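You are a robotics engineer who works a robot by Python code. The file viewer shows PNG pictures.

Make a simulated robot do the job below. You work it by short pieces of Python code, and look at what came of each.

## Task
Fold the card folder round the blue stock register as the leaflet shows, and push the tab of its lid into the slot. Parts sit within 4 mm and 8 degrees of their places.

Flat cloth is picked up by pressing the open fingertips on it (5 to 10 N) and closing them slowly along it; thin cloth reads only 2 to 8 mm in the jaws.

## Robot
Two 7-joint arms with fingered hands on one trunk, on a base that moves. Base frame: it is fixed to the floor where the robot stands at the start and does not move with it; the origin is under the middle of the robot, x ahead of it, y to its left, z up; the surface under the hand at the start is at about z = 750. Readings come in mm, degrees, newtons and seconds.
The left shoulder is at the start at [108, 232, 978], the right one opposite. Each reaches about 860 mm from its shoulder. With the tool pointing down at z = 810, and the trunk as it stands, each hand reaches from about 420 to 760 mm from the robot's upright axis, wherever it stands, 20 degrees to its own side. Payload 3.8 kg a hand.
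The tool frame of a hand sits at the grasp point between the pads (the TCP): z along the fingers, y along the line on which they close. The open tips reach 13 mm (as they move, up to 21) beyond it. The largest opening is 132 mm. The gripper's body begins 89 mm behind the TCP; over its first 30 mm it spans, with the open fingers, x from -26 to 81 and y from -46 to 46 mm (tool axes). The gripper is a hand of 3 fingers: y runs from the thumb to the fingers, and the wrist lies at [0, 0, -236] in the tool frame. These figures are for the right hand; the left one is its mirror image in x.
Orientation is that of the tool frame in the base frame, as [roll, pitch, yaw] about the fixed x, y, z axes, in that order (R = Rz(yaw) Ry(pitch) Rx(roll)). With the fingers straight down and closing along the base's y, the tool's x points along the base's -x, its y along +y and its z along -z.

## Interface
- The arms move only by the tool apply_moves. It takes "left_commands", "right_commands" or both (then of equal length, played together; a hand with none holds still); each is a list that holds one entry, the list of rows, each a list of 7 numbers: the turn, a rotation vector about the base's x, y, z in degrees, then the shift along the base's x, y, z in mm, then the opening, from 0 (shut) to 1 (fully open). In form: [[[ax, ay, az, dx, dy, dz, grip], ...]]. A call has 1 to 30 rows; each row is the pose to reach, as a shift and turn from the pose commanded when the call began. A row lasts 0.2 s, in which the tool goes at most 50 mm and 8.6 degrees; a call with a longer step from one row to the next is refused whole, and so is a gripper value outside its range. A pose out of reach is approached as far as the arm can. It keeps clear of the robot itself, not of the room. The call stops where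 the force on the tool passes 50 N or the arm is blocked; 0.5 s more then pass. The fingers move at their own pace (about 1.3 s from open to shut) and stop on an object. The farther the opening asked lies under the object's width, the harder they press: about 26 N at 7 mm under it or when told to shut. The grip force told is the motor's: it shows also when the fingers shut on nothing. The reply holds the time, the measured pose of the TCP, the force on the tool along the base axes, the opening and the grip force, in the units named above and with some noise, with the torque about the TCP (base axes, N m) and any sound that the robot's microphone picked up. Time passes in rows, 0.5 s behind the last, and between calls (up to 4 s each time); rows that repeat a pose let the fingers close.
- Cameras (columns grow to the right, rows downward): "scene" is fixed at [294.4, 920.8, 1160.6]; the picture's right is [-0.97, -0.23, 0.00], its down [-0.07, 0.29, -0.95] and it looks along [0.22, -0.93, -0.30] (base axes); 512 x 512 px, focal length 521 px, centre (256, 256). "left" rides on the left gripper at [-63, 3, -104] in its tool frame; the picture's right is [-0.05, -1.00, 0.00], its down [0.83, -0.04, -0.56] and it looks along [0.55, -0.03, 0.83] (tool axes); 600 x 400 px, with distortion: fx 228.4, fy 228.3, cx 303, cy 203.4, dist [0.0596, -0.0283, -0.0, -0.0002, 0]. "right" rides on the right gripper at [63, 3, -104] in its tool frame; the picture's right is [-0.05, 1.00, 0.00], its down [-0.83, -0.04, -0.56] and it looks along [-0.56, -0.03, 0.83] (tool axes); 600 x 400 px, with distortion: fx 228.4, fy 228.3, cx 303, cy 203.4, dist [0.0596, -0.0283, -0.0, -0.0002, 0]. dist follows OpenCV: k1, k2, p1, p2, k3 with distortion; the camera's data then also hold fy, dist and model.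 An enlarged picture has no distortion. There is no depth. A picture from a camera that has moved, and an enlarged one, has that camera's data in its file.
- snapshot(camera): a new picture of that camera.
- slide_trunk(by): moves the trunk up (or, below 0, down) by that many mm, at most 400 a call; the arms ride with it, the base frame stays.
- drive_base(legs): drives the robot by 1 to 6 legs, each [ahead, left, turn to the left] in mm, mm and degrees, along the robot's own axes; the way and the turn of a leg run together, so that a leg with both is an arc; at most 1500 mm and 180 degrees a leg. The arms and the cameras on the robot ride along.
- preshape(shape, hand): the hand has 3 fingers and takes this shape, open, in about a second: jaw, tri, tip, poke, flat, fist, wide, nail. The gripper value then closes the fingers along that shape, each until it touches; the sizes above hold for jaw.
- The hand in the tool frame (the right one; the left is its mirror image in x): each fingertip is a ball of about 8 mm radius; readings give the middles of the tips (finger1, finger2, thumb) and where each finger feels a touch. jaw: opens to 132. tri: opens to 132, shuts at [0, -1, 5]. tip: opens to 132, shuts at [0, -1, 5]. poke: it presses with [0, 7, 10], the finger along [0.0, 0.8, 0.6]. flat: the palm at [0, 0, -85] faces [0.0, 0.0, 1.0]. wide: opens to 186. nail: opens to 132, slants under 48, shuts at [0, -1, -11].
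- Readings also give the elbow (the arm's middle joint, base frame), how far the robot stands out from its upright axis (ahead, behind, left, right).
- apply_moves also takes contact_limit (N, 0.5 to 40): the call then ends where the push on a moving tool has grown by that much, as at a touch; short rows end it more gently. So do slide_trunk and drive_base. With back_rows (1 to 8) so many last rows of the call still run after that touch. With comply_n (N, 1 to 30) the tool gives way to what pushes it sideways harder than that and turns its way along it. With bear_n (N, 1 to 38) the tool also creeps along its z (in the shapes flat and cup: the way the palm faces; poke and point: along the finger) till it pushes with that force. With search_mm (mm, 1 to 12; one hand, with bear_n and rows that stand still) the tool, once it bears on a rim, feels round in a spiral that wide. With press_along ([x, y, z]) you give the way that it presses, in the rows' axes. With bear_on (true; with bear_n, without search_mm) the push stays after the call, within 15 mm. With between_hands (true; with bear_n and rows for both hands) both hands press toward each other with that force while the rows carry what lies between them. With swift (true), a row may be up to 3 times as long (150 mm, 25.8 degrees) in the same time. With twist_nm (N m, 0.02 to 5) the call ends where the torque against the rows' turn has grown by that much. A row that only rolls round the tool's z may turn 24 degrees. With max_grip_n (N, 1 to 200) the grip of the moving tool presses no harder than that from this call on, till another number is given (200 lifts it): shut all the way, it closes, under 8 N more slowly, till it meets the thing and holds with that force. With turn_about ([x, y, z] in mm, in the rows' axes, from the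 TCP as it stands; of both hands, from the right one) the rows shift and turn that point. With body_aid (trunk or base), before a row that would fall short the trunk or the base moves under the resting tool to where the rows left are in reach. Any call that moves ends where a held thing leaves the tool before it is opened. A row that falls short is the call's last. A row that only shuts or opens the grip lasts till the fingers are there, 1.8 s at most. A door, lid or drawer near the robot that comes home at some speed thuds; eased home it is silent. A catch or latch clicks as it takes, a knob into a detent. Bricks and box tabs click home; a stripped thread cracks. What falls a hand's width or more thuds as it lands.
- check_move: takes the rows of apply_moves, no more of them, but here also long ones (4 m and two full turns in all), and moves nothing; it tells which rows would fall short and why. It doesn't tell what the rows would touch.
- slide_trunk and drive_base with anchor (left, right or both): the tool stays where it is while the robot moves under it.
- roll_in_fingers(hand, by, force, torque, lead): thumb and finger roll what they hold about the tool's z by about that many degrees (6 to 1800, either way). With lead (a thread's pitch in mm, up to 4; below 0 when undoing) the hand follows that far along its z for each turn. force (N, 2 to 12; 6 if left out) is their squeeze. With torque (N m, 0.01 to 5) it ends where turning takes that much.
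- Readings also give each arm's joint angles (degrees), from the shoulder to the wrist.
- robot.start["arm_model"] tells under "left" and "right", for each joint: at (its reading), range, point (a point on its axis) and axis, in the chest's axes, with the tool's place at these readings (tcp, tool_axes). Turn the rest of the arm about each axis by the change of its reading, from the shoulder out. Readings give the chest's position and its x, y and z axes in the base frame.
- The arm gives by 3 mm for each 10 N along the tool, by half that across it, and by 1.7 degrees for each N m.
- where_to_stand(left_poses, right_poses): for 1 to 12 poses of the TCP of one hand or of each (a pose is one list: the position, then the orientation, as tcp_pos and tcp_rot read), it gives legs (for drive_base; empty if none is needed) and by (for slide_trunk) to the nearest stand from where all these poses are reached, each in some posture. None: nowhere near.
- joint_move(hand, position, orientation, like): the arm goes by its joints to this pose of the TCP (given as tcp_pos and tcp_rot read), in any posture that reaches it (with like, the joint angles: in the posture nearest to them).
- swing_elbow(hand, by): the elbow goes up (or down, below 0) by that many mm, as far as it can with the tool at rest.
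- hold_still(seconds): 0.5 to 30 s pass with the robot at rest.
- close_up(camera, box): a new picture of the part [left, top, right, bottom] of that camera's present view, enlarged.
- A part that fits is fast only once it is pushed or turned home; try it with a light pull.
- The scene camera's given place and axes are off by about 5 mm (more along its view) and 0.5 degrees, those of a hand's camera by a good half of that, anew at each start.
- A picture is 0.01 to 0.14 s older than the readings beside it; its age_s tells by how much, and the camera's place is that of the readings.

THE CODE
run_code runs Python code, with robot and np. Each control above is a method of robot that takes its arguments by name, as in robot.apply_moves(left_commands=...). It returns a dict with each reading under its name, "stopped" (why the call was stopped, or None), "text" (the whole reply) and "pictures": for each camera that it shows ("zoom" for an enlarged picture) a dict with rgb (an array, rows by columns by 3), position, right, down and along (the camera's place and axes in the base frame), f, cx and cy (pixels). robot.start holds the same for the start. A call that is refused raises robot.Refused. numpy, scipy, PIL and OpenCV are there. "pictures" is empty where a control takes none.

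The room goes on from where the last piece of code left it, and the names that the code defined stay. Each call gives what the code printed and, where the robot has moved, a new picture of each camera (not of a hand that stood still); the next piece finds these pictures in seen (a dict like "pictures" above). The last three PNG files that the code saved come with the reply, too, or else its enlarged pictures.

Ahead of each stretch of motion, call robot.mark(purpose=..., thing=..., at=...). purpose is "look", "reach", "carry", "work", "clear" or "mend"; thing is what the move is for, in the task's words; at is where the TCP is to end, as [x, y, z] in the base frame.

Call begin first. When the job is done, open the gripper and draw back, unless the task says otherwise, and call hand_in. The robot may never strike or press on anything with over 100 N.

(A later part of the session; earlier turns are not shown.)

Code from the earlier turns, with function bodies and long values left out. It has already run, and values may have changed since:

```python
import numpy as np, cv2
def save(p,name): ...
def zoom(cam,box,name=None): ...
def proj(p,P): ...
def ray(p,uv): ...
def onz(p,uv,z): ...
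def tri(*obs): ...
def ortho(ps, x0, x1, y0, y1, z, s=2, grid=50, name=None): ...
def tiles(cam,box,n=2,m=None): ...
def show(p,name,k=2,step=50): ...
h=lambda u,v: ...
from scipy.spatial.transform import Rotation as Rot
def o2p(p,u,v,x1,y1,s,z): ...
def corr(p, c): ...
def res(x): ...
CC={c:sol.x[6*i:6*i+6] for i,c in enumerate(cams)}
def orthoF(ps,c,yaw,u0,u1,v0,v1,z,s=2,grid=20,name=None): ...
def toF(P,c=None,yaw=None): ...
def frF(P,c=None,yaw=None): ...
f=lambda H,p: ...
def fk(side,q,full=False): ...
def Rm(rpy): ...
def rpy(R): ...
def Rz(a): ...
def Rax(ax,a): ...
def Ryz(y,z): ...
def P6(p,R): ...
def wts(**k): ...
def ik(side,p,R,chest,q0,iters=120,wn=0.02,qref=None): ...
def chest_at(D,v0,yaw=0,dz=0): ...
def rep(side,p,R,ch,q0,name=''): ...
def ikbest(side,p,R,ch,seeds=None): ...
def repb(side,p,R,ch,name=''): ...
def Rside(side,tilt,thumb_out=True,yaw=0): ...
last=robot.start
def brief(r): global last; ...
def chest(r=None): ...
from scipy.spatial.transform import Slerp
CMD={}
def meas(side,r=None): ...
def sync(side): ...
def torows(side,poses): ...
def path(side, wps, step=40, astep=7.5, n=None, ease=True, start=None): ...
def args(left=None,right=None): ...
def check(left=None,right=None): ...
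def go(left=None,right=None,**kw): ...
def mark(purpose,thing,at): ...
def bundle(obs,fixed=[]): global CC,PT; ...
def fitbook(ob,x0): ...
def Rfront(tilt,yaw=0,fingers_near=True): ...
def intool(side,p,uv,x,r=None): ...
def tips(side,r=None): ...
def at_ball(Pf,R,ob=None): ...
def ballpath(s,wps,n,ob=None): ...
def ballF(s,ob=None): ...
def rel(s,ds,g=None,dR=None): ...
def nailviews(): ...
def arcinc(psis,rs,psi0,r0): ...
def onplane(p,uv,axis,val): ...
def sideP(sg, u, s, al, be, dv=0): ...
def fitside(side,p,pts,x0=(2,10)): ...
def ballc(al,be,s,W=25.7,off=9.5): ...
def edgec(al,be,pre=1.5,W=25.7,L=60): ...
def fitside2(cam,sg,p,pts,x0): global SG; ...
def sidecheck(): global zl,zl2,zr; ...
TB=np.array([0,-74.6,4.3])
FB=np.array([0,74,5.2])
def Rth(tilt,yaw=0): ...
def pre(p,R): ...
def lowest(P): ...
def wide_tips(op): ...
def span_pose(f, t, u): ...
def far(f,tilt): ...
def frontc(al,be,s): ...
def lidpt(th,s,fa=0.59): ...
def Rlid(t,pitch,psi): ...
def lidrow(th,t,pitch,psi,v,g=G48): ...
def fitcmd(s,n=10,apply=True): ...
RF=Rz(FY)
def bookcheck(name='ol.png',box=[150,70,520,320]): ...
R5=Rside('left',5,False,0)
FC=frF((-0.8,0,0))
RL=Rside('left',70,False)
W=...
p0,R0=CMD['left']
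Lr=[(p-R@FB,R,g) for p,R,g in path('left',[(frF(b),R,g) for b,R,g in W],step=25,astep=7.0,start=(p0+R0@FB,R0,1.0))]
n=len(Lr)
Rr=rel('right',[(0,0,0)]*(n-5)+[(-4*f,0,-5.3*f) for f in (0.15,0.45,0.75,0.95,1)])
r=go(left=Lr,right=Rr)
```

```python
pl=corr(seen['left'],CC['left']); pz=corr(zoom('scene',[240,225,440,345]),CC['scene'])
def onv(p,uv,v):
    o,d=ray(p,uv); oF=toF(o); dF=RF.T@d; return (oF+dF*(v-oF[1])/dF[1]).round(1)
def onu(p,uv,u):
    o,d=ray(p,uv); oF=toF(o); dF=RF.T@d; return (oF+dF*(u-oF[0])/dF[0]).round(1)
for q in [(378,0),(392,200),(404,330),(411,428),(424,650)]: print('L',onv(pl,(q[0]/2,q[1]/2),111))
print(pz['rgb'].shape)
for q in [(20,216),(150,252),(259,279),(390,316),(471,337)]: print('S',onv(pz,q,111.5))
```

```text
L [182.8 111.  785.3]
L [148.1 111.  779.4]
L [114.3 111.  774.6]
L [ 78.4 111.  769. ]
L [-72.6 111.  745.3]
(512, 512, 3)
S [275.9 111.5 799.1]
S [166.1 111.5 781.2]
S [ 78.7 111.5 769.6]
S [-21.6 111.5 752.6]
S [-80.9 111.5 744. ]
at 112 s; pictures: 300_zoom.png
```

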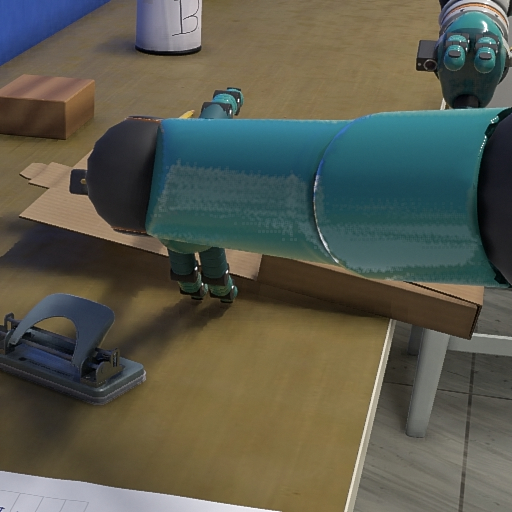

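```python
def lidball(phi,s,v=88,al=None,off=10.2):
    al=min(90,0.55*phi) if al is None else al
    a,f=np.radians(al),np.radians(phi)
    u=82.4+30.7*np.cos(a)+s*np.cos(f)+off*np.sin(f); z=749.6+30.7*np.sin(a)+s*np.sin(f)-off*np.cos(f)
    return np.array([u+12,v,z-8*np.clip(2*np.cos(f),0,1)])
for ph in [14,20,35,60,90,120,150,168,180]: print(ph,lidball(ph,98).round(1))
def RrollV(R,deg): return Rax(RF@np.array([0,1.,0]),deg)@R if False else Rot.from_rotvec(np.radians(deg)*(RF@np.array([0,1.,0]))).as_matrix()@R
RH=RrollV(Rth(75),-10)
print('right fingers',toF(at_ball((-34,-97,789.5),RH,TB)+np.array([[12,74,6],[-12,74,6],[81,0,-104],[0,0,-236]])@RH.T).round(0))
Rr0=CMD['right'][1]; print(ballF('right',TB),ballF('left',FB))
WL=[(at_ball(b,RL,FB),RL,1.0) for b in [(160,115,763),(205,90,765)]+[lidball(p,98) for p in (20,35,60,90,120,150,168,180)]]
WR=[(at_ball((-53,-60,789.5),Rr0,TB),Rr0,1.0),(at_ball((-34,-97,789.5),RH,TB),RH,1.0),(at_ball((-34,-135,790),RH,TB),RH,1.0)]
r=check(left=WL); r=check(right=WR)
```

```text
14 [222.4  88.  759.5]
20 [220.1  88.  771.4]
35 [209.5  88.  799.6]
60 [178.   88.  838.1]
90 [124.5  88.  870.9]
120 [ 66.7  88.  867.6]
150 [ 18.6  88.  837.9]
168 [7.000e-01 8.800e+01 8.107e+02]
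180 [ -3.6  88.  790.5]
right fingers [[ -71.  -57.  928.]
 [ -47.  -57.  933.]
 [-131. -182.  874.]
 [ -57. -310.  922.]]
[-56.04678764 -58.90898558 784.3       ] [113.  127.  761.5]
CHECK every row is in reach
left fingertips at the last pose, as now bent (base frame): [[292.0, -72.0, 791.0], [268.0, -70.0, 791.0], [275.0, -121.0, 931.0]]
CHECK every row is in reach
right fingertips at the last pose, as now bent (base frame): [[196.0, -247.0, 929.0], [219.0, -248.0, 933.0], [228.0, -291.0, 790.0]]
at 112 s; pictures: scene
```

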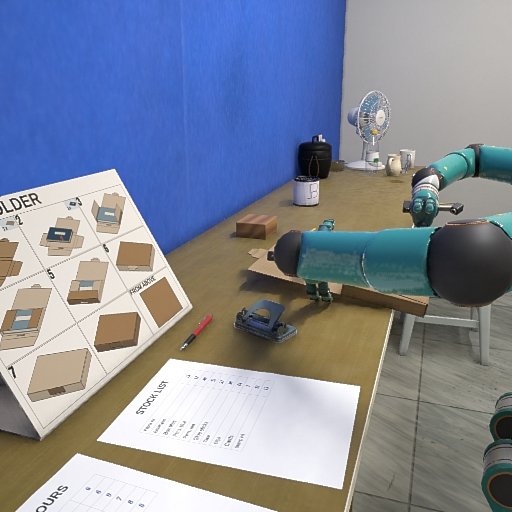

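```python
B=[(118,122,762),(137,110,762.5),(168,97,763.5),(196,90,765),(211,88,766),(215,88,767),(216,88,768),(217,88,770),(216,88,777),(214,88,785),(212,88,790)]
Lr=[(at_ball(b,RL,FB),RL,1.0) for b in B]
b0=ballF('right',TB)
BR=[b0]*4+[b0+(1.3,0,1.7),b0+(3.2,0,4),b0+(5,0,5.3)]
Rr=[(at_ball(b,Rr0,TB),Rr0,1.0) for b in BR]
st=(frF(BR[-1]),Rr0,1.0)
Rr+=[(p-R@TB,R,g) for p,R,g in path('right',[(frF((-33,-95,789.5)),RH,1.0)],n=4,ease=True,start=st)]
print(len(Lr),len(Rr))
r=check(left=Lr,right=Rr)
mark('work','lid',Lr[-1][0])
r=go(left=Lr,right=Rr)
print(tips('left'),tips('right'))
z=zoom('scene',[240,200,440,345],'s.png')
```

```text
11 11
CHECK every row is in reach
left fingertips at the last pose, as now bent (base frame): [[506.0, -92.0, 790.0], [482.0, -90.0, 790.0], [490.0, -142.0, 930.0]]
right fingertips at the last pose, as now bent (base frame): [[200.0, -207.0, 928.0], [224.0, -209.0, 932.0], [233.0, -252.0, 789.0]]
t 114.3 stopped: None
  l F [213.7  66.9 859.3] rot [-110.3, -0.4, 174.0] f [0.1, 1.1, -0.1] tq [0.02, -0.03, -0.06] op 131.9 g 0.2 q [83, 79, -43, 87, -31, 58, -73] tips [[-12.5, 74.5, 5.0], [12.3, 74.4, 6.5], [-0.2, -75.0, 3.7]]
  r F [-45.  -80.3 861.2] rot [105.8, 9.8, 175.7] f [-0.7, 0.5, 1.8] tq [0.0, -0.05, 0.02] op 131.2 g 0.0 q [81, 83, -50, 133, -34, 30, 103] tips [[12.1, 74.0, 6.1], [-11.4, 73.6, 6.6], [0.2, -75.6, 3.8]]
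  > left_touch: [-, [13.8, 57.6, -26.0], -]
  > right_touch: [-, -, [-4.3, -83.0, 11.2]]
  > left joints allow a turn about the tool's z of: [110.0, -290.0]
  > right joints allow a turn about the tool's z of: [150.0, -310.0]
[[225.9  87.9 787.6]
 [201.1  86.7 787.4]
 [214.1  37.4 928.4]] [[-69.3 -54.7 927.7]
 [-46.  -53.9 931.2]
 [-32.3 -97.  788.5]]
at 114 s; pictures: scene, right, left, s.png
```

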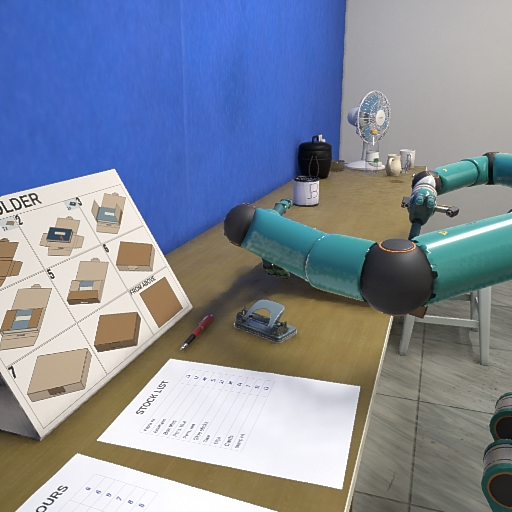

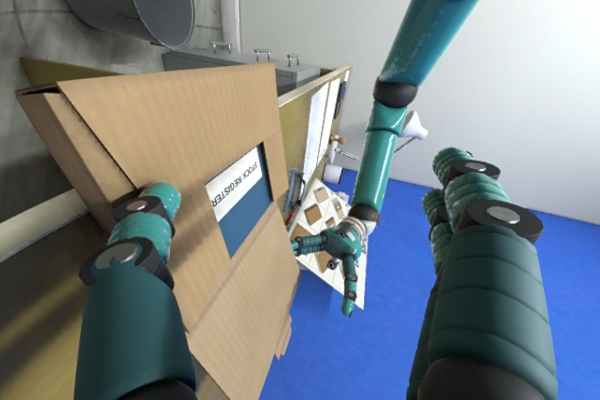

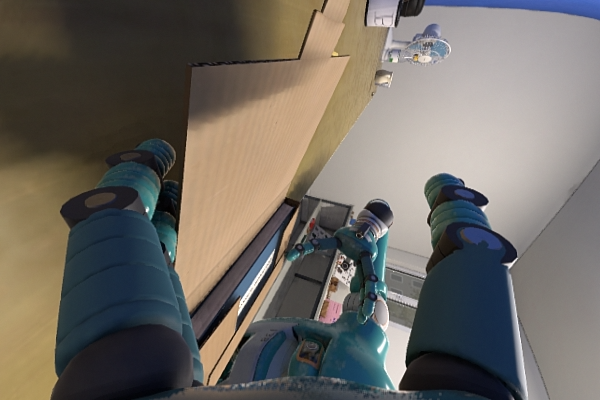

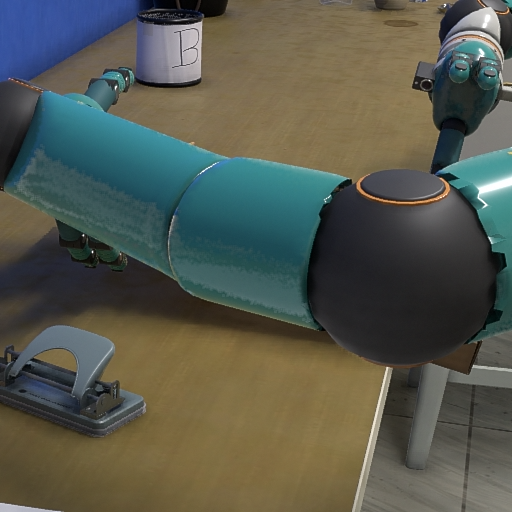

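```python
pl=corr(seen['left'],CC['left']); pr=corr(seen['right'],CC['right'])
show(seen['left'],'l.png'); show(seen['right'],'r.png')
pz=corr(zoom('scene',[240,200,440,345]),CC['scene'])
print('S',onv(pz,(470,374),111.5))
```

```text
S [-80.6 111.5 739.9]
at 114 s; pictures: l.png, r.png
```

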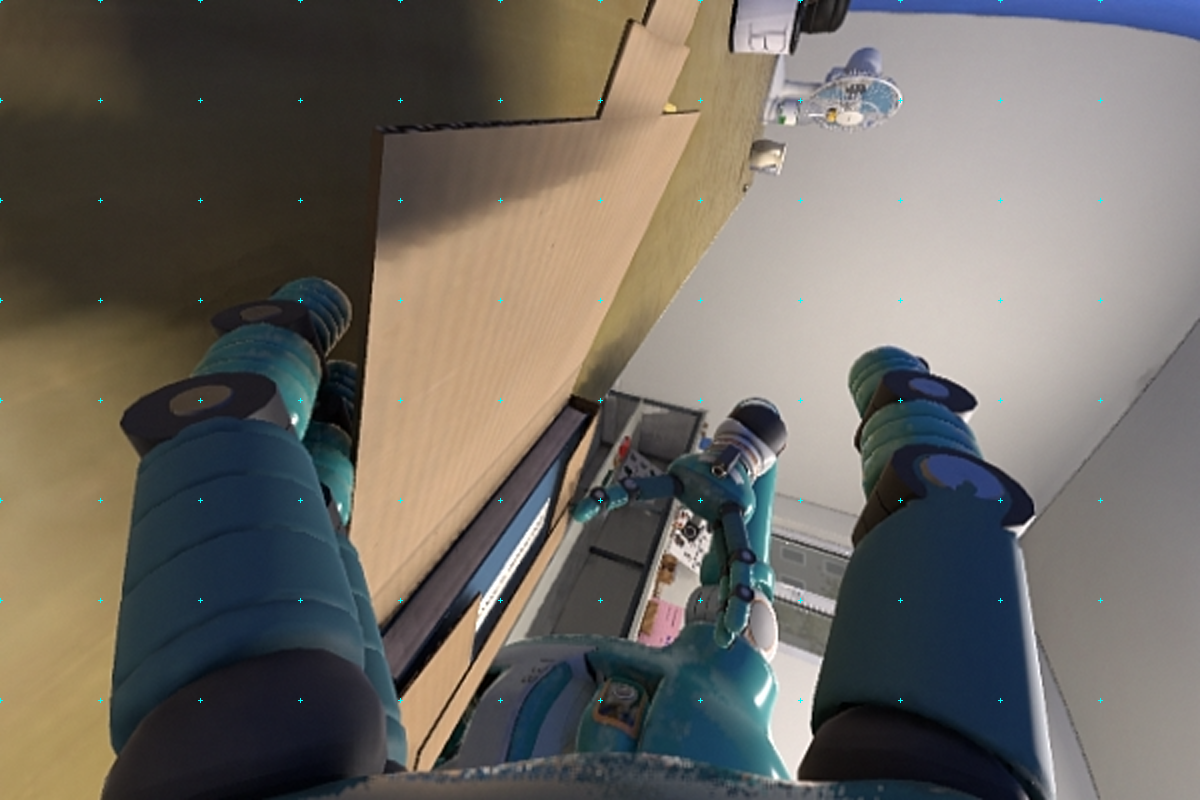

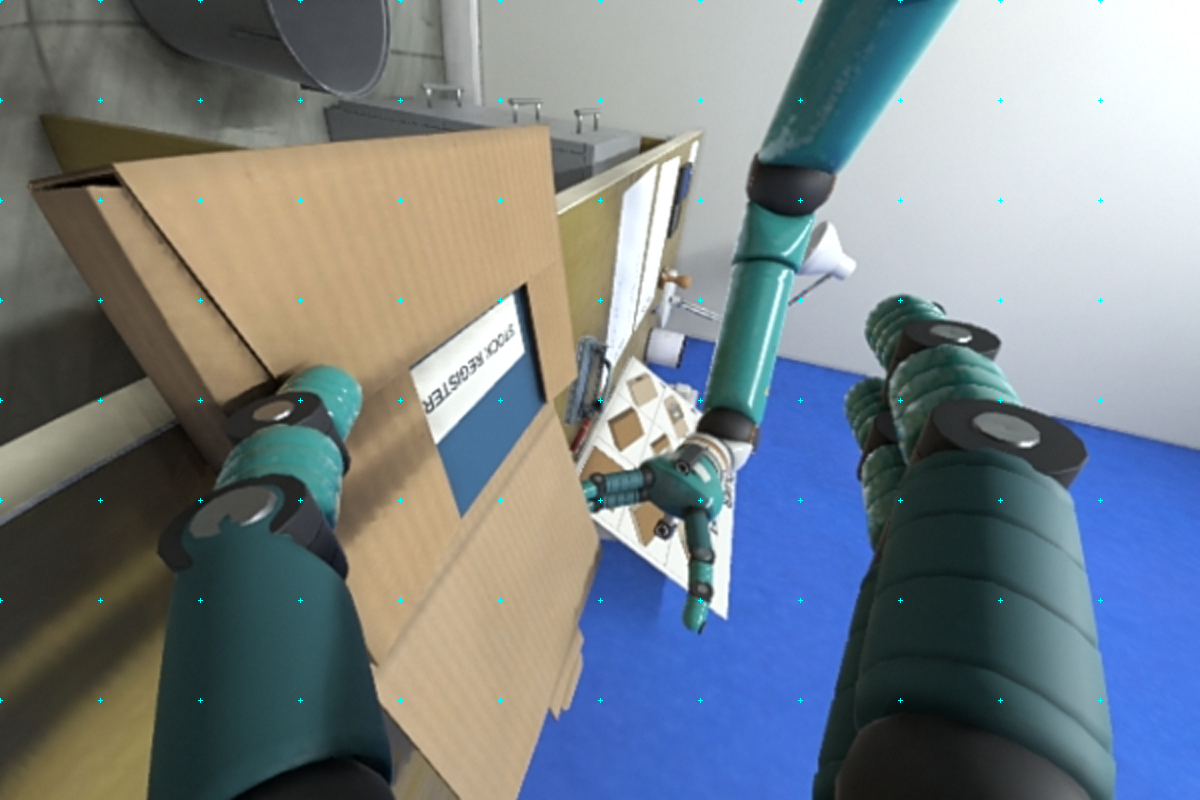

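```python
h2=lambda q:(q[0]/2,q[1]/2)
for n,q in [('lid tip L',(384,133)),('edge',(368,330)),('edge',(353,520))]: print(n,onv(pl,h2(q),111))
for n,q in [('lid tip R',(698,112)),('edge',(640,255)),('crease R',(585,372)),('wall end bottom',(571,397)),('wall end top',(599,404))]: print(n,onv(pl,h2(q),-111))
for n,q in [('front bottom R',(29,184)),('wall top front',(88,187)),('wall top',(205,393)),('wall bottom',(213,465)),('table edge',(152,378)),('back top',(372,662))]: print(n,onv(pr,h2(q),-112))
print('lid tip R tri',toF(tri((pl,h2((698,112))),(pr,h2((548,710))))[0]).round(1))
for n,a,b in [('L flap inner far',(478,596),(546,402))]:
    X,e=tri((pl,h2(a)),(pr,h2(b))); print(n,toF(X).round(1),e)
# front flap corners on the tilted top plane
def ontop(p,uv,th,hh,ue=-22.5):
    t=np.radians(th); n=np.array([-np.sin(t),0,np.cos(t)]); P0=np.array([ue,0,749.4])+n*hh
    o,d=ray(p,uv); o=toF(o); d=RF.T@d; X=o+d*((P0-o)@n)/(d@n); e=np.array([np.cos(t),0,np.sin(t)])
    return np.array([(X-P0)@e+ue,X[1]]).round(1)
for q in [(113,164),(275,378),(549,126),(558,262),(410,370),(360,392)]: print(q,ontop(pr,h2(q),12,29.5))
```

```text
lid tip L [266.2 111.  841.8]
edge [237.1 111.  830.5]
edge [182.  111.  810.2]
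lid tip R [ 265.2 -111.   838.9]
edge [ 191.8 -111.   816.1]
crease R [ 100.9 -111.   782.6]
wall end bottom [  75.5 -111.   771.5]
wall end top [  75.6 -111.   795. ]
front bottom R [ -81.9 -112.   741.9]
wall top front [ -83.7 -112.   759.7]
wall top [ -38.  -112.   766.2]
wall bottom [ -10.7 -112.   756.5]
table edge [ -37.9 -112.   750.4]
back top [  78.7 -112.   789.6]
lid tip R tri [266.  -36.8 846. ]
L flap inner far [ 60.9  53.1 793.5] [0.9, 0.9]
(113, 164) [ -83.5 -109.8]
(275, 378) [ -33.3 -101.5]
(549, 126) [-81.9 111.1]
(558, 262) [-9.9 95.8]
(410, 370) [-12.  -56.2]
(360, 392) [-16.3 -79.6]
at 114 s; pictures: none, as the robot has not moved
```

```python
print(last['left_elbow'],toF(last['left_elbow']).round(0))
RPn=RrollV(Rside('left',67,False),-35)
Ppin=np.array([192,88,815.]); CT=np.array([0,-0.5,-11.])
Tpin=at_ball(Ppin,RPn,CT)
gb=lambda g: np.array([0,np.interp(g,[0,0.345,0.42,0.55,0.75,1.0],[8.5,31,33,44,58,74]),np.interp(g,[0,0.345,0.42,0.55,0.75,1.0],[-11,-11,-5.5,9,10,5.2])])
bend=toF(Tpin+RPn@gb(0.345)); b0=ballF('left',FB); print(b0,bend)
sl=Slerp([0,1],Rot.from_matrix([CMD['left'][1],RPn]))
Lr=[]
for f,g in zip([0.08,0.22,0.38,0.54,0.7,0.85,0.96,1.0],[1.0,0.92,0.82,0.72,0.62,0.52,0.43,0.345]):
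    R=sl(f).as_matrix(); b=b0+(bend-b0)*f+np.array([0,0,-9*np.sin(np.pi*min(1,f*1.15)**0.6)])
    ob=gb(g) if g>0.6 else np.array([0,gb(g)[1],np.interp(g,[0.345,0.62],[-11,6])])
    Lr.append((at_ball(b,R,ob),R,g))
for p,R,g in Lr: print(toF(p).round(0),g,toF(p+R@gb(g)).round(0),'wrist',toF(p+R@[0,0,-236]).round(0),'knuckle',toF(p+R@[12,max(62,gb(g)[1]),-55]).round(0))
r=check(left=Lr)
```

```text
[274.1, 284.8, 930.0] [-43. 442. 930.]
[212.  88. 790.] [208.63136664 100.30803055 791.24794688]
[208.  68. 855.] 1.0 [212.  89. 784.] wrist [204. 290. 937.] knuckle [199. 145. 804.]
[202.  73. 848.] 0.92 [211.  91. 781.] wrist [191. 294. 930.] knuckle [196. 148. 801.]
[197.  78. 842.] 0.82 [211.  93. 782.] wrist [176. 298. 924.] knuckle [194. 152. 802.]
[192.  83. 837.] 0.72 [210.  95. 784.] wrist [163. 303. 919.] knuckle [193. 157. 798.]
[189.  87. 832.] 0.62 [210.  97. 788.] wrist [152. 306. 912.] knuckle [194. 161. 793.]
[190.  82. 824.] 0.52 [210.  93. 789.] wrist [145. 300. 902.] knuckle [198. 157. 786.]
[193.  81. 815.] 0.43 [209.  99. 791.] wrist [142. 299. 892.] knuckle [202. 156. 779.]
[195.  78. 811.] 0.345 [209. 100. 791.] wrist [142. 295. 887.] knuckle [205. 153. 775.]
CHECK every row is in reach
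left fingertips at the last pose, as now bent (base frame): [[528.0, -80.0, 761.0], [509.0, -79.0, 747.0], [435.0, -129.0, 867.0]]
at 114 s; pictures: scene
```

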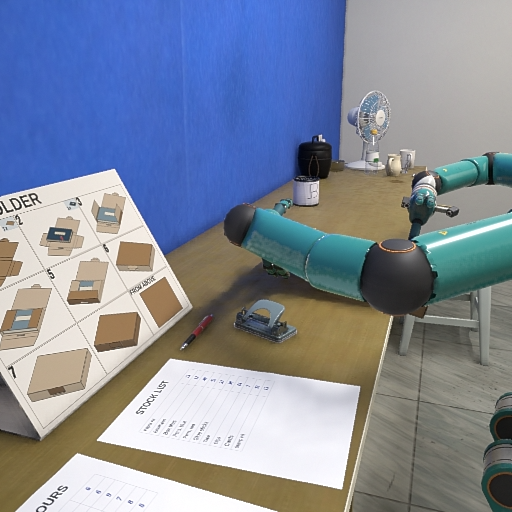

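```python
Ppin=np.array([192,83,815.]); Tpin=at_ball(Ppin,RPn,CT); bend=toF(Tpin+RPn@gb(0.345))
Lr=[]
for f,g in zip([0.12,0.3,0.48,0.66,0.83,0.95,1.0],[0.97,0.86,0.75,0.64,0.53,0.43,0.345]):
    R=sl(f).as_matrix(); b=b0+(bend-b0)*f+np.array([0,0,-9*np.sin(np.pi*min(1,f*1.1)**0.6)])
    ob=gb(g) if g>0.6 else np.array([0,gb(g)[1],np.interp(g,[0.345,0.62],[-11,6])])
    Lr.append((at_ball(b,R,ob),R,g))
Rr=rel('right',[(2*f,8*f,0) for f in np.linspace(0.15,1,7)])
mark('reach','lid',Lr[-1][0])
r=go(left=Lr,right=Rr,contact_limit=8,max_grip_n=16)
print(tips('left'),tips('right'))
```

```text
t 117.3 stopped: None
  l F [195.3  73.2 811.6] rot [-113.5, 34.7, 174.1] f [0.5, 0.1, -1.2] tq [-0.02, 0.03, 0.05] op 67.3 g 15.7 q [64, 84, -34, 104, -36, 34, -106] tips [[-12.4, 28.7, 1.0], [12.4, 31.2, 4.0], [-0.2, -24.4, -2.2]]
  r F [-44.3 -72.3 862. ] rot [105.9, 9.7, 175.7] f [-0.5, 1.1, 1.7] tq [-0.02, 0.03, -0.01] op 131.9 g 0.1 q [83, 82, -52, 133, -36, 29, 106] tips [[12.1, 74.0, 6.1], [-11.4, 73.6, 6.6], [0.4, -74.9, 3.7]]
  > left_touch: [[-13.9, 21.2, -1.1], -, -]
  > right_touch: [-, -, [4.5, -83.2, 11.6]]
  > left joints allow a turn about the tool's z of: [90.0, -340.0]
  > right joints allow a turn about the tool's z of: [150.0, -310.0]
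[[220.8  83.5 796.7]
 [202.4  81.9 779.7]
 [182.2  65.6 830.8]] [[-68.4 -46.6 928.5]
 [-45.1 -45.8 931.9]
 [-32.  -89.  789.9]]
at 118 s; pictures: scene, right, left
```

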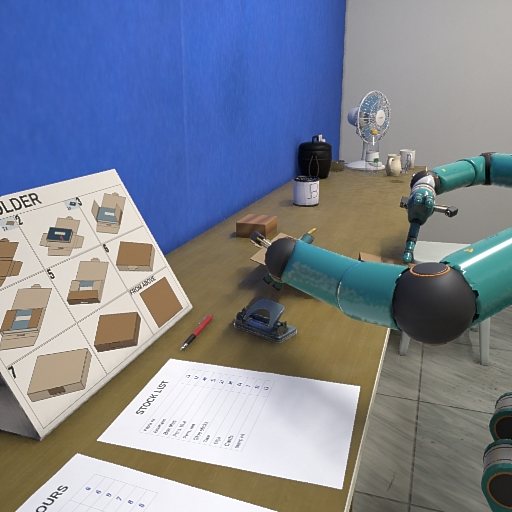

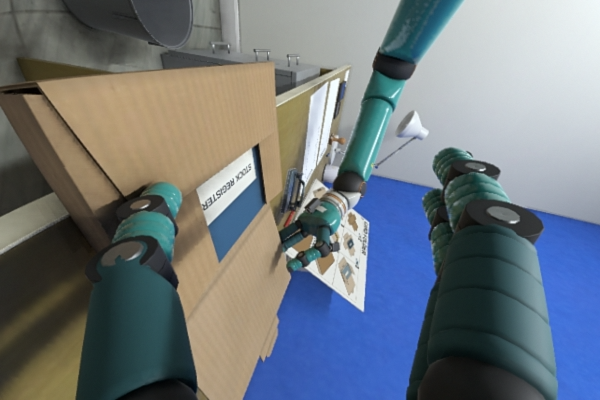

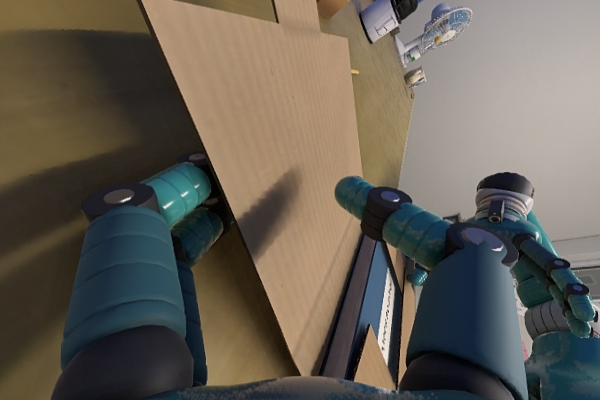

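```python
mark('work','lid',CMD['left'][0])
r=go(left=rel('left',[(0,0,0)]*2,g=0.0),max_grip_n=20)
print(tips('left'),tips('right'))
z=zoom('right',[0,40,320,280],'r.png')
```

```text
t 124.0 stopped: None
  l F [195.2  73.3 811.6] rot [-113.6, 34.6, 174.1] f [0.9, 0.0, -0.1] tq [0.02, 0.04, 0.02] op 66.2 g 19.7 q [64, 84, -34, 104, -36, 34, -106] tips [[-12.0, 26.3, -1.2], [12.2, 26.0, 4.1], [-0.2, -21.3, -4.5]]
  r F [-44.3 -72.3 862.3] rot [105.8, 9.7, 175.8] f [-0.5, 0.6, 0.8] tq [-0.01, 0.05, -0.01] op 131.9 g 0.1 q [83, 82, -52, 133, -36, 29, 106] tips [[12.1, 74.0, 6.1], [-11.4, 73.6, 6.6], [-0.3, -74.8, 4.2]]
  > left_mean force: [0.36, -0.18, -0.6]
  > left_touch: [[-13.9, 19.5, -3.3], -, -]
  > right_mean force: [-0.79, 0.15, 1.53]
  > right_touch: [-, -, [4.5, -82.5, 10.9]]
  > left joints allow a turn about the tool's z of: [90.0, -340.0]
[[218.6  84.8 799. ]
 [199.7  80.  783.7]
 [183.2  69.  829.3]] [[-68.4 -46.8 928.8]
 [-45.2 -45.9 932.3]
 [-31.3 -88.4 790.3]]
at 125 s; pictures: scene, r.png
```

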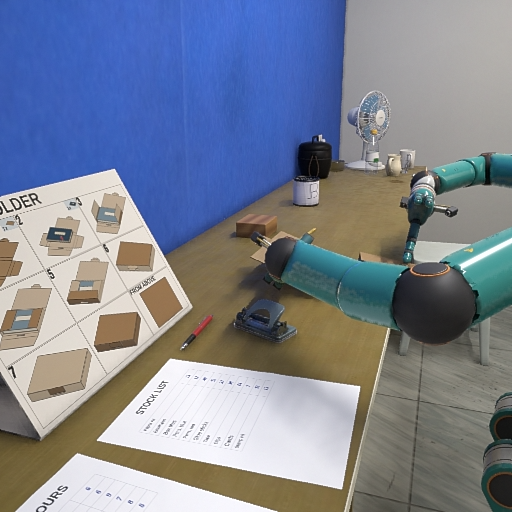

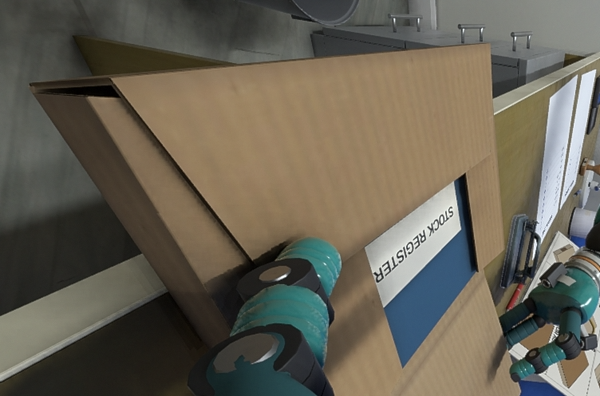

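```python
T3=np.array(last['left_fingertips'],float); f1,f2,tt=T3
Pw,Rw=CMD['left']; print(toF(Pw),toF(meas('left')[0]))
def Rrho(d): return Rw@Rz(d)
# which sign rolls the thumb toward the robot
for d in (-20,20): print(d,(RF.T@Rrho(d)@(tt-f1)).round(1))
from scipy.optimize import brentq
def wrench(phi,sf,delta,v=84,al=None):
    al=0.5*phi+2 if al is None else al
    a,f=np.radians(al),np.radians(phi); C=np.array([82.4+30.7*np.cos(a),v,749.6+30.7*np.sin(a)])
    d=np.array([np.cos(f),0,np.sin(f)]); n=np.array([-np.sin(f),0,np.cos(f)])
    g=lambda x: n@(RF.T@Rrho(SGN*x)@(tt-f1))-(17.5-delta)
    x=brentq(g,phi-30,phi+60); R=Rrho(SGN*x); b=C+sf*d-(8.75-delta/2)*n
    return x,b,R
SGN=1 if (RF.T@Rrho(20)@(tt-f1))[2]<(RF.T@Rrho(-20)@(tt-f1))[2] else -1
for ph,sf,de in [(29,105,3),(45,102,5),(60,99,5),(90,92,5),(120,85,5)]:
    x,b,R=wrench(ph,sf,de); P=at_ball(b,R,f1)
    print(ph,round(x,1),toF(P+T3@R.T).round(0).tolist(),'wrist',toF(P+R@[0,0,-236]).round(0),'cam',toF(P+R@[-81,0,-104]).round(0),'back',toF(P+R@[28,0,-110]).round(0))
```

```text
[194.7292458   73.06981218 811.10223305] [195.21736795  73.34460176 811.6       ]
-20 [-22.2 -16.   40.8]
20 [-44.6 -12.9  16. ]
29 52.6 [[207.0, 84.0, 803.0], [206.0, 87.0, 778.0], [159.0, 79.0, 793.0]] wrist [128. 298. 867.] cam [164. 151. 901.] back [154. 190. 800.]
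45 72.6 [[187.0, 84.0, 830.0], [194.0, 88.0, 807.0], [144.0, 86.0, 805.0]] wrist [113. 302. 886.] cam [121. 150. 916.] back [148. 196. 821.]
60 88.6 [[163.0, 84.0, 848.0], [177.0, 89.0, 828.0], [129.0, 91.0, 814.0]] wrist [ 95. 305. 900.] cam [ 83. 151. 920.] back [137. 200. 838.]
90 119.0 [[110.0, 84.0, 864.0], [131.0, 87.0, 853.0], [97.0, 100.0, 819.0]] wrist [ 55. 309. 912.] cam [ 15. 160. 900.] back [107. 203. 861.]
120 146.8 [[60.0, 84.0, 853.0], [84.0, 84.0, 853.0], [70.0, 105.0, 810.0]] wrist [ 19. 311. 905.] cam [-31. 172. 857.] back [ 74. 201. 866.]
at 125 s; pictures: none, as the robot has not moved
```

```python
ps=corr(zoom('scene',[225,290,305,350],'s.png'),CC['scene'])
def zdir(phi):
    wu=np.interp(phi,[20,45,60,90,120],[-53,-53,-50,-42,-35]); wz=np.interp(phi,[20,30,45,60,90,120],[75,80,75,66,50,35])
    w=np.array([wu,np.sqrt(236**2-wu**2-wz**2),wz]); return -(RF@w)/236
def Rwr(phi,x):
    z0=Rw[:,2]; z1=zdir(phi); ax=np.cross(z0,z1); A=Rot.from_rotvec(ax/np.linalg.norm(ax)*np.arccos(np.clip(z0@z1,-1,1))).as_matrix()
    return A@Rw@Rz(SGN*x)
def wrench(phi,sf,delta,v=83,al=None):
    al=0.5*phi+2 if al is None else al
    a,f=np.radians(al),np.radians(phi); C=np.array([82.4+30.7*np.cos(a),v,749.6+30.7*np.sin(a)])
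    d=np.array([np.cos(f),0,np.sin(f)]); n=np.array([-np.sin(f),0,np.cos(f)])
    g=lambda x: n@(RF.T@Rwr(phi,x)@(tt-f1))-(17.5-delta)
    x=brentq(g,phi-30,phi+60); R=Rwr(phi,x); b=C+sf*d-(8.75-delta/2)*n
    return x,b,R
SF=lambda ph: np.interp(ph,[29,120],[105,87]); DE=lambda ph: np.interp(ph,[29,45],[2,5]); VV=lambda ph: np.interp(ph,[29,120],[84,80])
WW=[]
for ph in [29,45,60,75,90,105,120]:
    x,b,R=wrench(ph,SF(ph),DE(ph),VV(ph)); P=at_ball(b,R,f1); WW.append((P,R,0.0))
    print(ph,round(x,1),toF(P+T3@R.T).round(0).tolist(),'wrist',toF(P+R@[0,0,-236]).round(0),'cam',toF(P+R@[-81,0,-104]).round(0))
r=check(left=WW)
```

```text
29 51.3 [[207.0, 84.0, 802.0], [206.0, 87.0, 778.0], [159.0, 79.0, 794.0]] wrist [128. 296. 871.] cam [166. 149. 903.]
45 72.5 [[187.0, 83.0, 830.0], [194.0, 87.0, 807.0], [144.0, 85.0, 805.0]] wrist [112. 301. 885.] cam [121. 149. 916.]
60 88.0 [[163.0, 83.0, 848.0], [176.0, 86.0, 828.0], [129.0, 89.0, 814.0]] wrist [ 98. 306. 890.] cam [ 84. 154. 917.]
75 103.1 [[137.0, 82.0, 860.0], [155.0, 84.0, 843.0], [113.0, 91.0, 818.0]] wrist [ 82. 310. 891.] cam [ 50. 160. 909.]
90 117.6 [[110.0, 81.0, 865.0], [131.0, 82.0, 853.0], [97.0, 93.0, 819.0]] wrist [ 66. 313. 886.] cam [ 19. 165. 893.]
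105 132.0 [[83.0, 81.0, 863.0], [107.0, 80.0, 857.0], [83.0, 93.0, 816.0]] wrist [ 50. 314. 878.] cam [ -6. 170. 870.]
120 146.4 [[59.0, 80.0, 855.0], [83.0, 78.0, 855.0], [71.0, 92.0, 809.0]] wrist [ 36. 315. 865.] cam [-24. 175. 841.]
CHECK left hand would fall short: row 4, 5, 6, 7 (row 4: joint 7 at its end (1 is at the shoulder); short by 10.0 mm and 7.0 degrees; another posture of the arm reaches the last pose; with body_aid the robot looks for a place from which the rows are in reach)
left fingertips at the last pose, as now bent (base frame): [[341.0, -85.0, 855.0], [365.0, -89.0, 855.0], [354.0, -74.0, 810.0]]
at 128 s; pictures: scene, s.png
```

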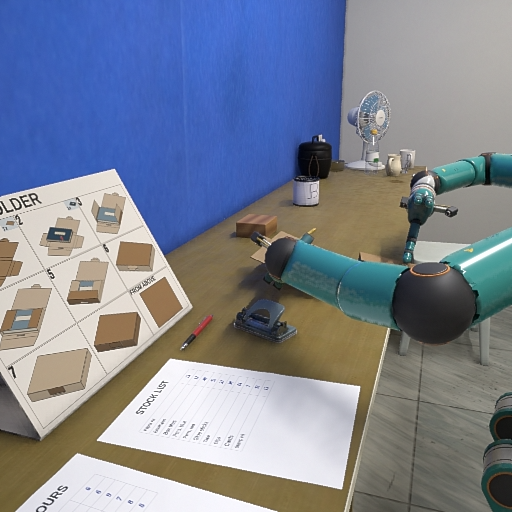

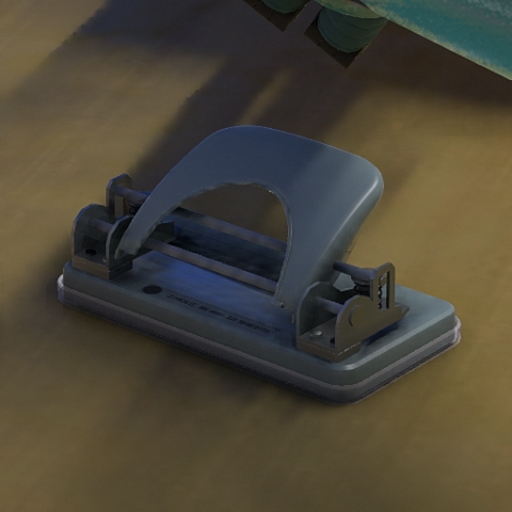

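```python
W=[]
for ph in [29,40,50,60]:
    x,b,R=wrench(ph,SF(ph),DE(ph),VV(ph)); W.append((frF(b),R,0.0))
Lr=[(p-R@f1,R,g) for p,R,g in path('left',W,step=25,astep=7.0,start=(Pw+Rw@f1,Rw,0.0))]
Lr+=[Lr[-1]]*2; n=len(Lr)
Rr=rel('right',[(3*f,0,-1.2*f) for f in np.clip((np.arange(n)-3)/5,0,1)])
print(n); r=check(left=Lr,right=Rr)
if 'every row' in r['text']:
    mark('work','lid',Lr[-1][0])
    r=go(left=Lr,right=Rr)
    print(tips('left'),tips('right'))
```

```text
16
CHECK every row is in reach
left fingertips at the last pose, as now bent (base frame): [[445.0, -92.0, 848.0], [459.0, -90.0, 828.0], [412.0, -83.0, 814.0]]
right fingertips at the last pose, as now bent (base frame): [[206.0, -199.0, 927.0], [230.0, -201.0, 931.0], [239.0, -244.0, 788.0]]
t 133.8 stopped: None
  l F [149.3  85.7 824.2] rot [117.8, 51.9, 30.4] f [0.6, -0.2, 0.1] tq [-0.02, 0.09, 0.01] op 66.5 g 20.3 q [41, 65, 3, 113, -66, 50, -172] tips [[-12.6, 26.4, -0.8], [12.2, 26.0, 4.1], [0.2, -22.0, -4.7]]
  r F [-40.6 -73.4 862. ] rot [105.9, 9.8, 175.7] f [0.2, -1.8, 3.3] tq [-0.15, 0.04, -0.01] op 131.9 g 0.1 q [83, 81, -52, 132, -36, 29, 105] tips [[12.1, 74.0, 6.1], [-11.4, 73.6, 6.6], [0.1, -73.9, 6.0]]
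  > left_mean force: [1.11, 0.24, 0.31]
  > left_touch: [[-17.1, 23.6, -2.8], -, [6.4, -17.7, -2.0]]
  > right_mean force: [-0.98, -0.59, 3.22]
  > right_touch: [-, -, [3.8, -82.0, 12.2]]
  > left joints allow a turn about the tool's z of: [0.0, -360.0]
  > right joints allow a turn about the tool's z of: [150.0, -310.0]
[[164.9  82.6 848.8]
 [178.   87.  827.6]
 [129.9  89.5 813.4]] [[-64.9 -47.7 928.4]
 [-41.7 -46.9 931.9]
 [-28.1 -87.6 790.3]]
at 134 s; pictures: scene, right, left
```

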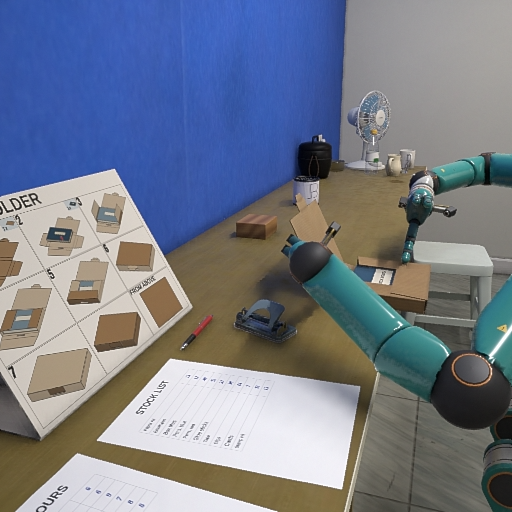

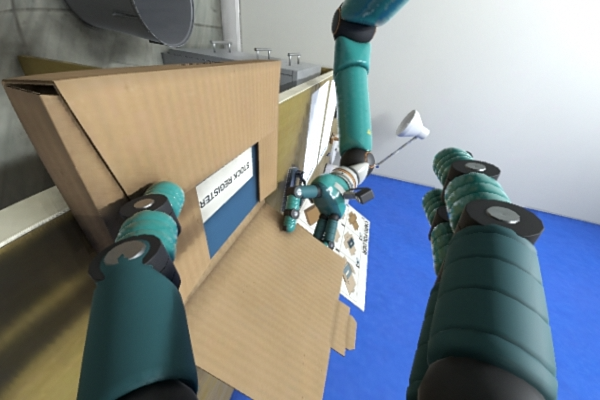

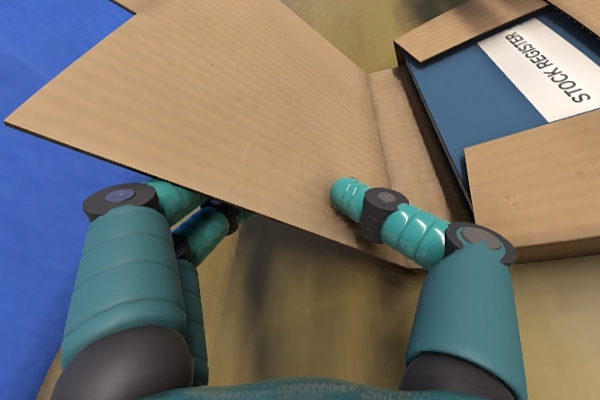

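```python
print(last['text'])
print('elbow',toF(last['left_elbow']).round(0))
show(seen['left'],'l.png'); z=zoom('scene',[270,180,440,330],'s.png')
```

```text
clock: 133.8
left_tcp_pos: [431.8, -87.7, 824.2]
left_tcp_rot: [117.8, 51.9, 30.4]
left_contact_force: [0.6, -0.2, 0.1]
left_mean force: [1.11, 0.24, 0.31]
left_ft_torque: [-0.02, 0.09, 0.01]
left_opening: 66.5
left_grip_force: 20.3
left_shape: nail
left_fingertips: [[-12.6, 26.4, -0.8], [12.2, 26.0, 4.1], [0.2, -22.0, -4.7]]
left_touch: [[-17.1, 23.6, -2.8], -, [6.4, -17.7, -2.0]]
left_joint angles: [41.4, 64.9, 2.7, 112.7, -65.5, 49.9, -172.3]
left_elbow: [179.4, 321.9, 812.3]
right_tcp_pos: [227.8, -228.2, 862.0]
right_tcp_rot: [105.9, 9.8, 175.7]
right_contact_force: [0.2, -1.8, 3.3]
right_mean force: [-0.98, -0.59, 3.22]
right_ft_torque: [-0.15, 0.04, -0.01]
right_opening: 131.9
right_grip_force: 0.1
right_shape: nail
right_fingertips: [[12.1, 74.0, 6.1], [-11.4, 73.6, 6.6], [0.1, -73.9, 6.0]]
right_touch: [-, -, [3.8, -82.0, 12.2]]
right_joint angles: [83.1, 81.4, -51.9, 132.4, -36.4, 29.3, 105.3]
right_elbow: [10.9, -688.3, 935.2]
left joints allow a turn about the tool's z of: [0.0, -360.0]
right joints allow a turn about the tool's z of: [150.0, -310.0]
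trunk travel left (down, up): [-267.0, 214.0]
robot x, y, heading: [-134.8, -126.6, -15.2]
stands out: [585.0, 295.0, 591.0, 568.0]
chest position: [-75.4, -141.3, 972.1]
chest axes: [[0.7987, -0.2089, -0.5643], [0.2531, 0.9674, 0.0001], [0.5459, -0.1429, 0.8256]]
elbow [-141.  470.  812.]
at 134 s; pictures: l.png, s.png
```

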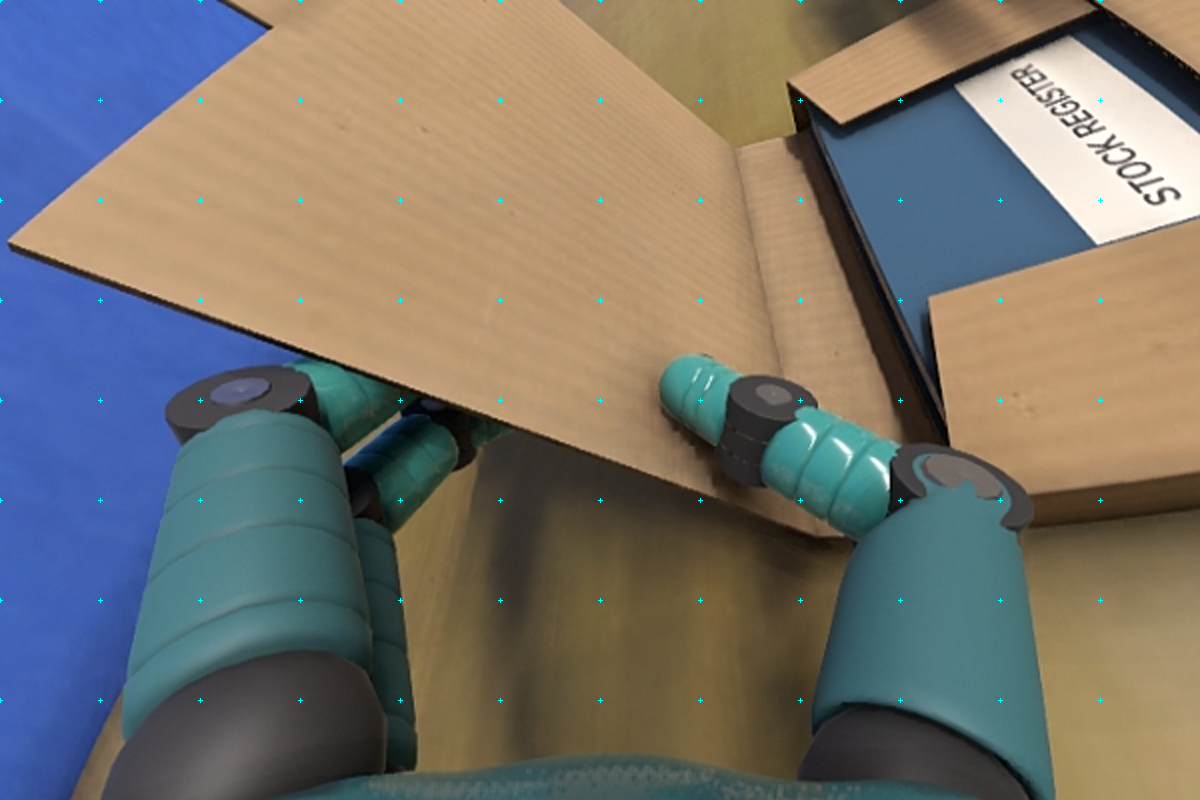

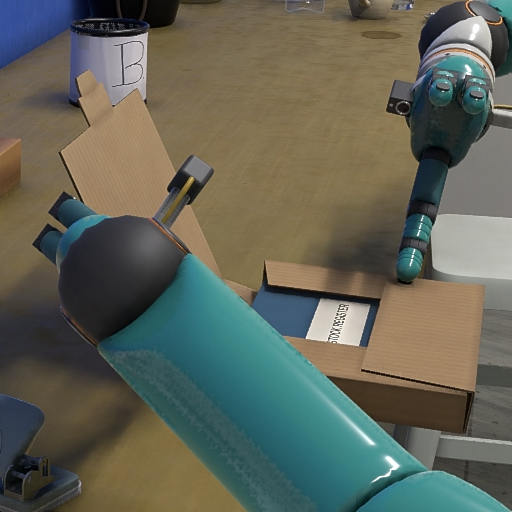

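```python
pl=corr(seen['left'],CC['left']); pz=corr(zoom('scene',[270,180,440,330]),CC['scene'])
for n,a,b in [('lid tip L',(10,243),(61,152)),('R wall top',(790,81),(266,262)),('R flap inner',(839,123),(264,285))]:
    X,e=tri((pl,h2(a)),(pz,b)); print(n,toF(X).round(1),e)
for n,q in [('tip',(10,243)),('mid',(520,428)),('crease',(810,531))]: print(n,onv(pl,h2(q),111))
for n,q in [('edge',(560,0)),('crease',(736,148)),('back crease',(799,134))]: print(n,onv(pl,h2(q),-110))
print('S tip R',onv(pz,(137,90),-110),'front bottom L',onv(pz,(468,430),111.5),'front top L',onv(pz,(476,391),110))
```

```text
lid tip L [186.4 111.7 909.7] [1.4, 1.4]
R wall top [  81.3 -120.   774.7] [1.5, 1.5]
R flap inner [ 72.3 -53.9 778.5] [0.5, 0.5]
tip [188.8 111.  908.6]
mid [157.  111.  843.8]
crease [117.3 111.  766.3]
edge [ 164.3 -110.   859.6]
crease [ 115.  -110.   760.1]
back crease [  83.9 -110.   750.6]
S tip R [ 186.7 -110.   909.1] front bottom L [-82.8 111.5 752.2] front top L [-85.1 110.  778.5]
at 134 s; pictures: 323_zoom.png
```

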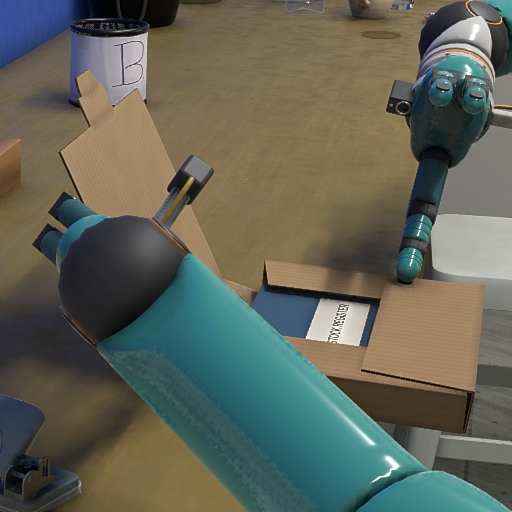

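```python
RPn=RrollV(Rside('left',68,False),-36)
Ppin=np.array([204,86,821.]); Tpin=at_ball(Ppin,RPn,CT)
p0,R0=CMD['left']
mid=np.array([0,2,-2.])
Lr=path('left',[(Tpin+RPn@mid,RPn,0.52)],step=25,astep=8.0,start=(p0+R0@mid,R0,0.52))
Lr=[(p-R@mid,R,0.0 if i<2 else 0.52) for i,(p,R,g) in enumerate(Lr)]
for p,R,g in Lr[::2]: print(toF(p+np.array([[-12,42,8],[12,42,8],[0,-42,8]])@R.T).round(0).tolist())
r=check(left=Lr)
if 'every row' in r['text']:
    mark('reach','lid',Lr[-1][0])
    r=go(left=Lr)
    print(tips('left'),tips('right'),'elbow',toF(last['left_elbow']).round(0))
```

```text
[[183.0, 75.0, 852.0], [194.0, 83.0, 832.0], [116.0, 75.0, 801.0]]
[[200.0, 78.0, 842.0], [205.0, 85.0, 820.0], [122.0, 69.0, 810.0]]
[[215.0, 80.0, 830.0], [213.0, 87.0, 807.0], [132.0, 64.0, 819.0]]
[[226.0, 82.0, 818.0], [218.0, 87.0, 796.0], [145.0, 59.0, 829.0]]
[[235.0, 84.0, 805.0], [221.0, 87.0, 786.0], [162.0, 56.0, 838.0]]
[[240.0, 84.0, 793.0], [222.0, 85.0, 778.0], [181.0, 53.0, 845.0]]
CHECK every row is in reach
left fingertips at the last pose, as now bent (base frame): [[513.0, -94.0, 804.0], [494.0, -97.0, 790.0], [475.0, -106.0, 836.0]]
t 136.7 stopped: None
  l F [207.1  75.5 818.6] rot [-112.7, 35.3, 174.1] f [-0.2, 0.1, 0.0] tq [0.0, -0.02, 0.0] op 66.8 g 0.1 q [58, 73, -18, 100, -52, 44, -96] tips [[-12.3, 28.7, 0.3], [12.3, 25.5, 1.6], [-0.3, -21.8, -3.0]]
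  r F [-40.1 -72.8 862. ] rot [105.8, 10.1, 175.6] f [0.6, -0.3, 3.2] tq [-0.05, -0.08, 0.04] op 131.9 g 0.2 q [83, 81, -52, 132, -36, 29, 105] tips [[12.1, 74.0, 6.1], [-11.4, 73.6, 6.6], [0.1, -73.9, 6.0]]
  > right_touch: [-, -, [5.3, -82.2, 10.8]]
  > left joints allow a turn about the tool's z of: [80.0, -340.0]
[[232.6  86.  804. ]
 [211.1  83.8 791.8]
 [195.   69.9 836.1]] [[-64.6 -47.2 928.3]
 [-41.4 -46.4 932. ]
 [-27.2 -86.9 790.4]] elbow [-90. 463. 863.]
at 137 s; pictures: scene, left
```

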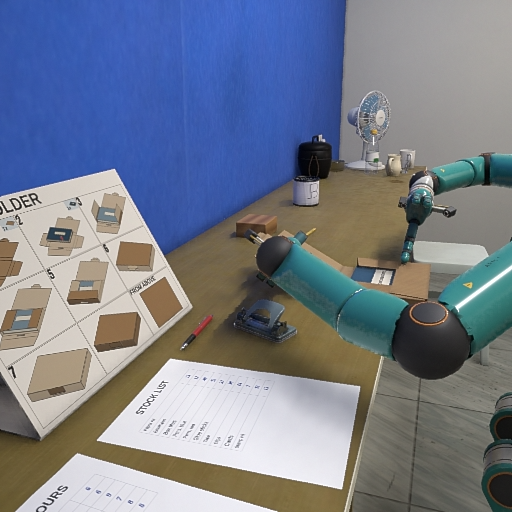

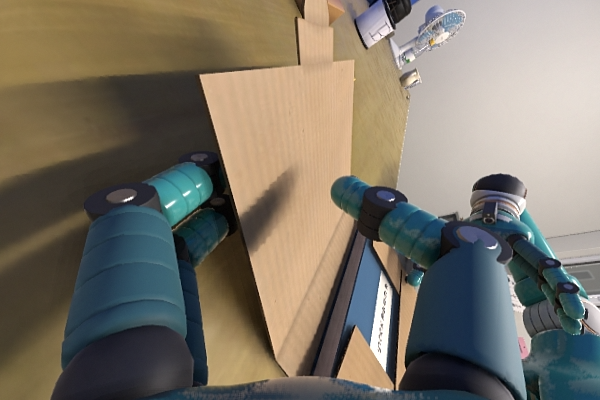

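```python
print(last['text'][:700])
show(seen['left'],'l.png'); z=zoom('scene',[235,200,385,310],'s.png')
```

```text
clock: 136.7
left_tcp_pos: [488.4, -103.3, 818.6]
left_tcp_rot: [-112.7, 35.3, 174.1]
left_contact_force: [-0.2, 0.1, 0.0]
left_ft_torque: [0.0, -0.02, 0.0]
left_opening: 66.8
left_grip_force: 0.1
left_shape: nail
left_fingertips: [[-12.3, 28.7, 0.3], [12.3, 25.5, 1.6], [-0.3, -21.8, -3.0]]
left_joint angles: [57.5, 73.2, -17.9, 99.9, -52.1, 44.4, -95.9]
left_elbow: [228.8, 310.1, 862.9]
right_tcp_pos: [228.4, -227.7, 862.0]
right_tcp_rot: [105.8, 10.1, 175.6]
right_contact_force: [0.6, -0.3, 3.2]
right_ft_torque: [-0.05, -0.08, 0.04]
right_opening: 131.9
right_grip_force: 0.2
right_shape: nail
right_fingertips: [[12.1, 74.0, 6.1], [-11.4, 73.6, 6.6], [0.1, -73.9, 6.0]]
right_touch: [-, -, [
at 137 s; pictures: l.png, s.png
```

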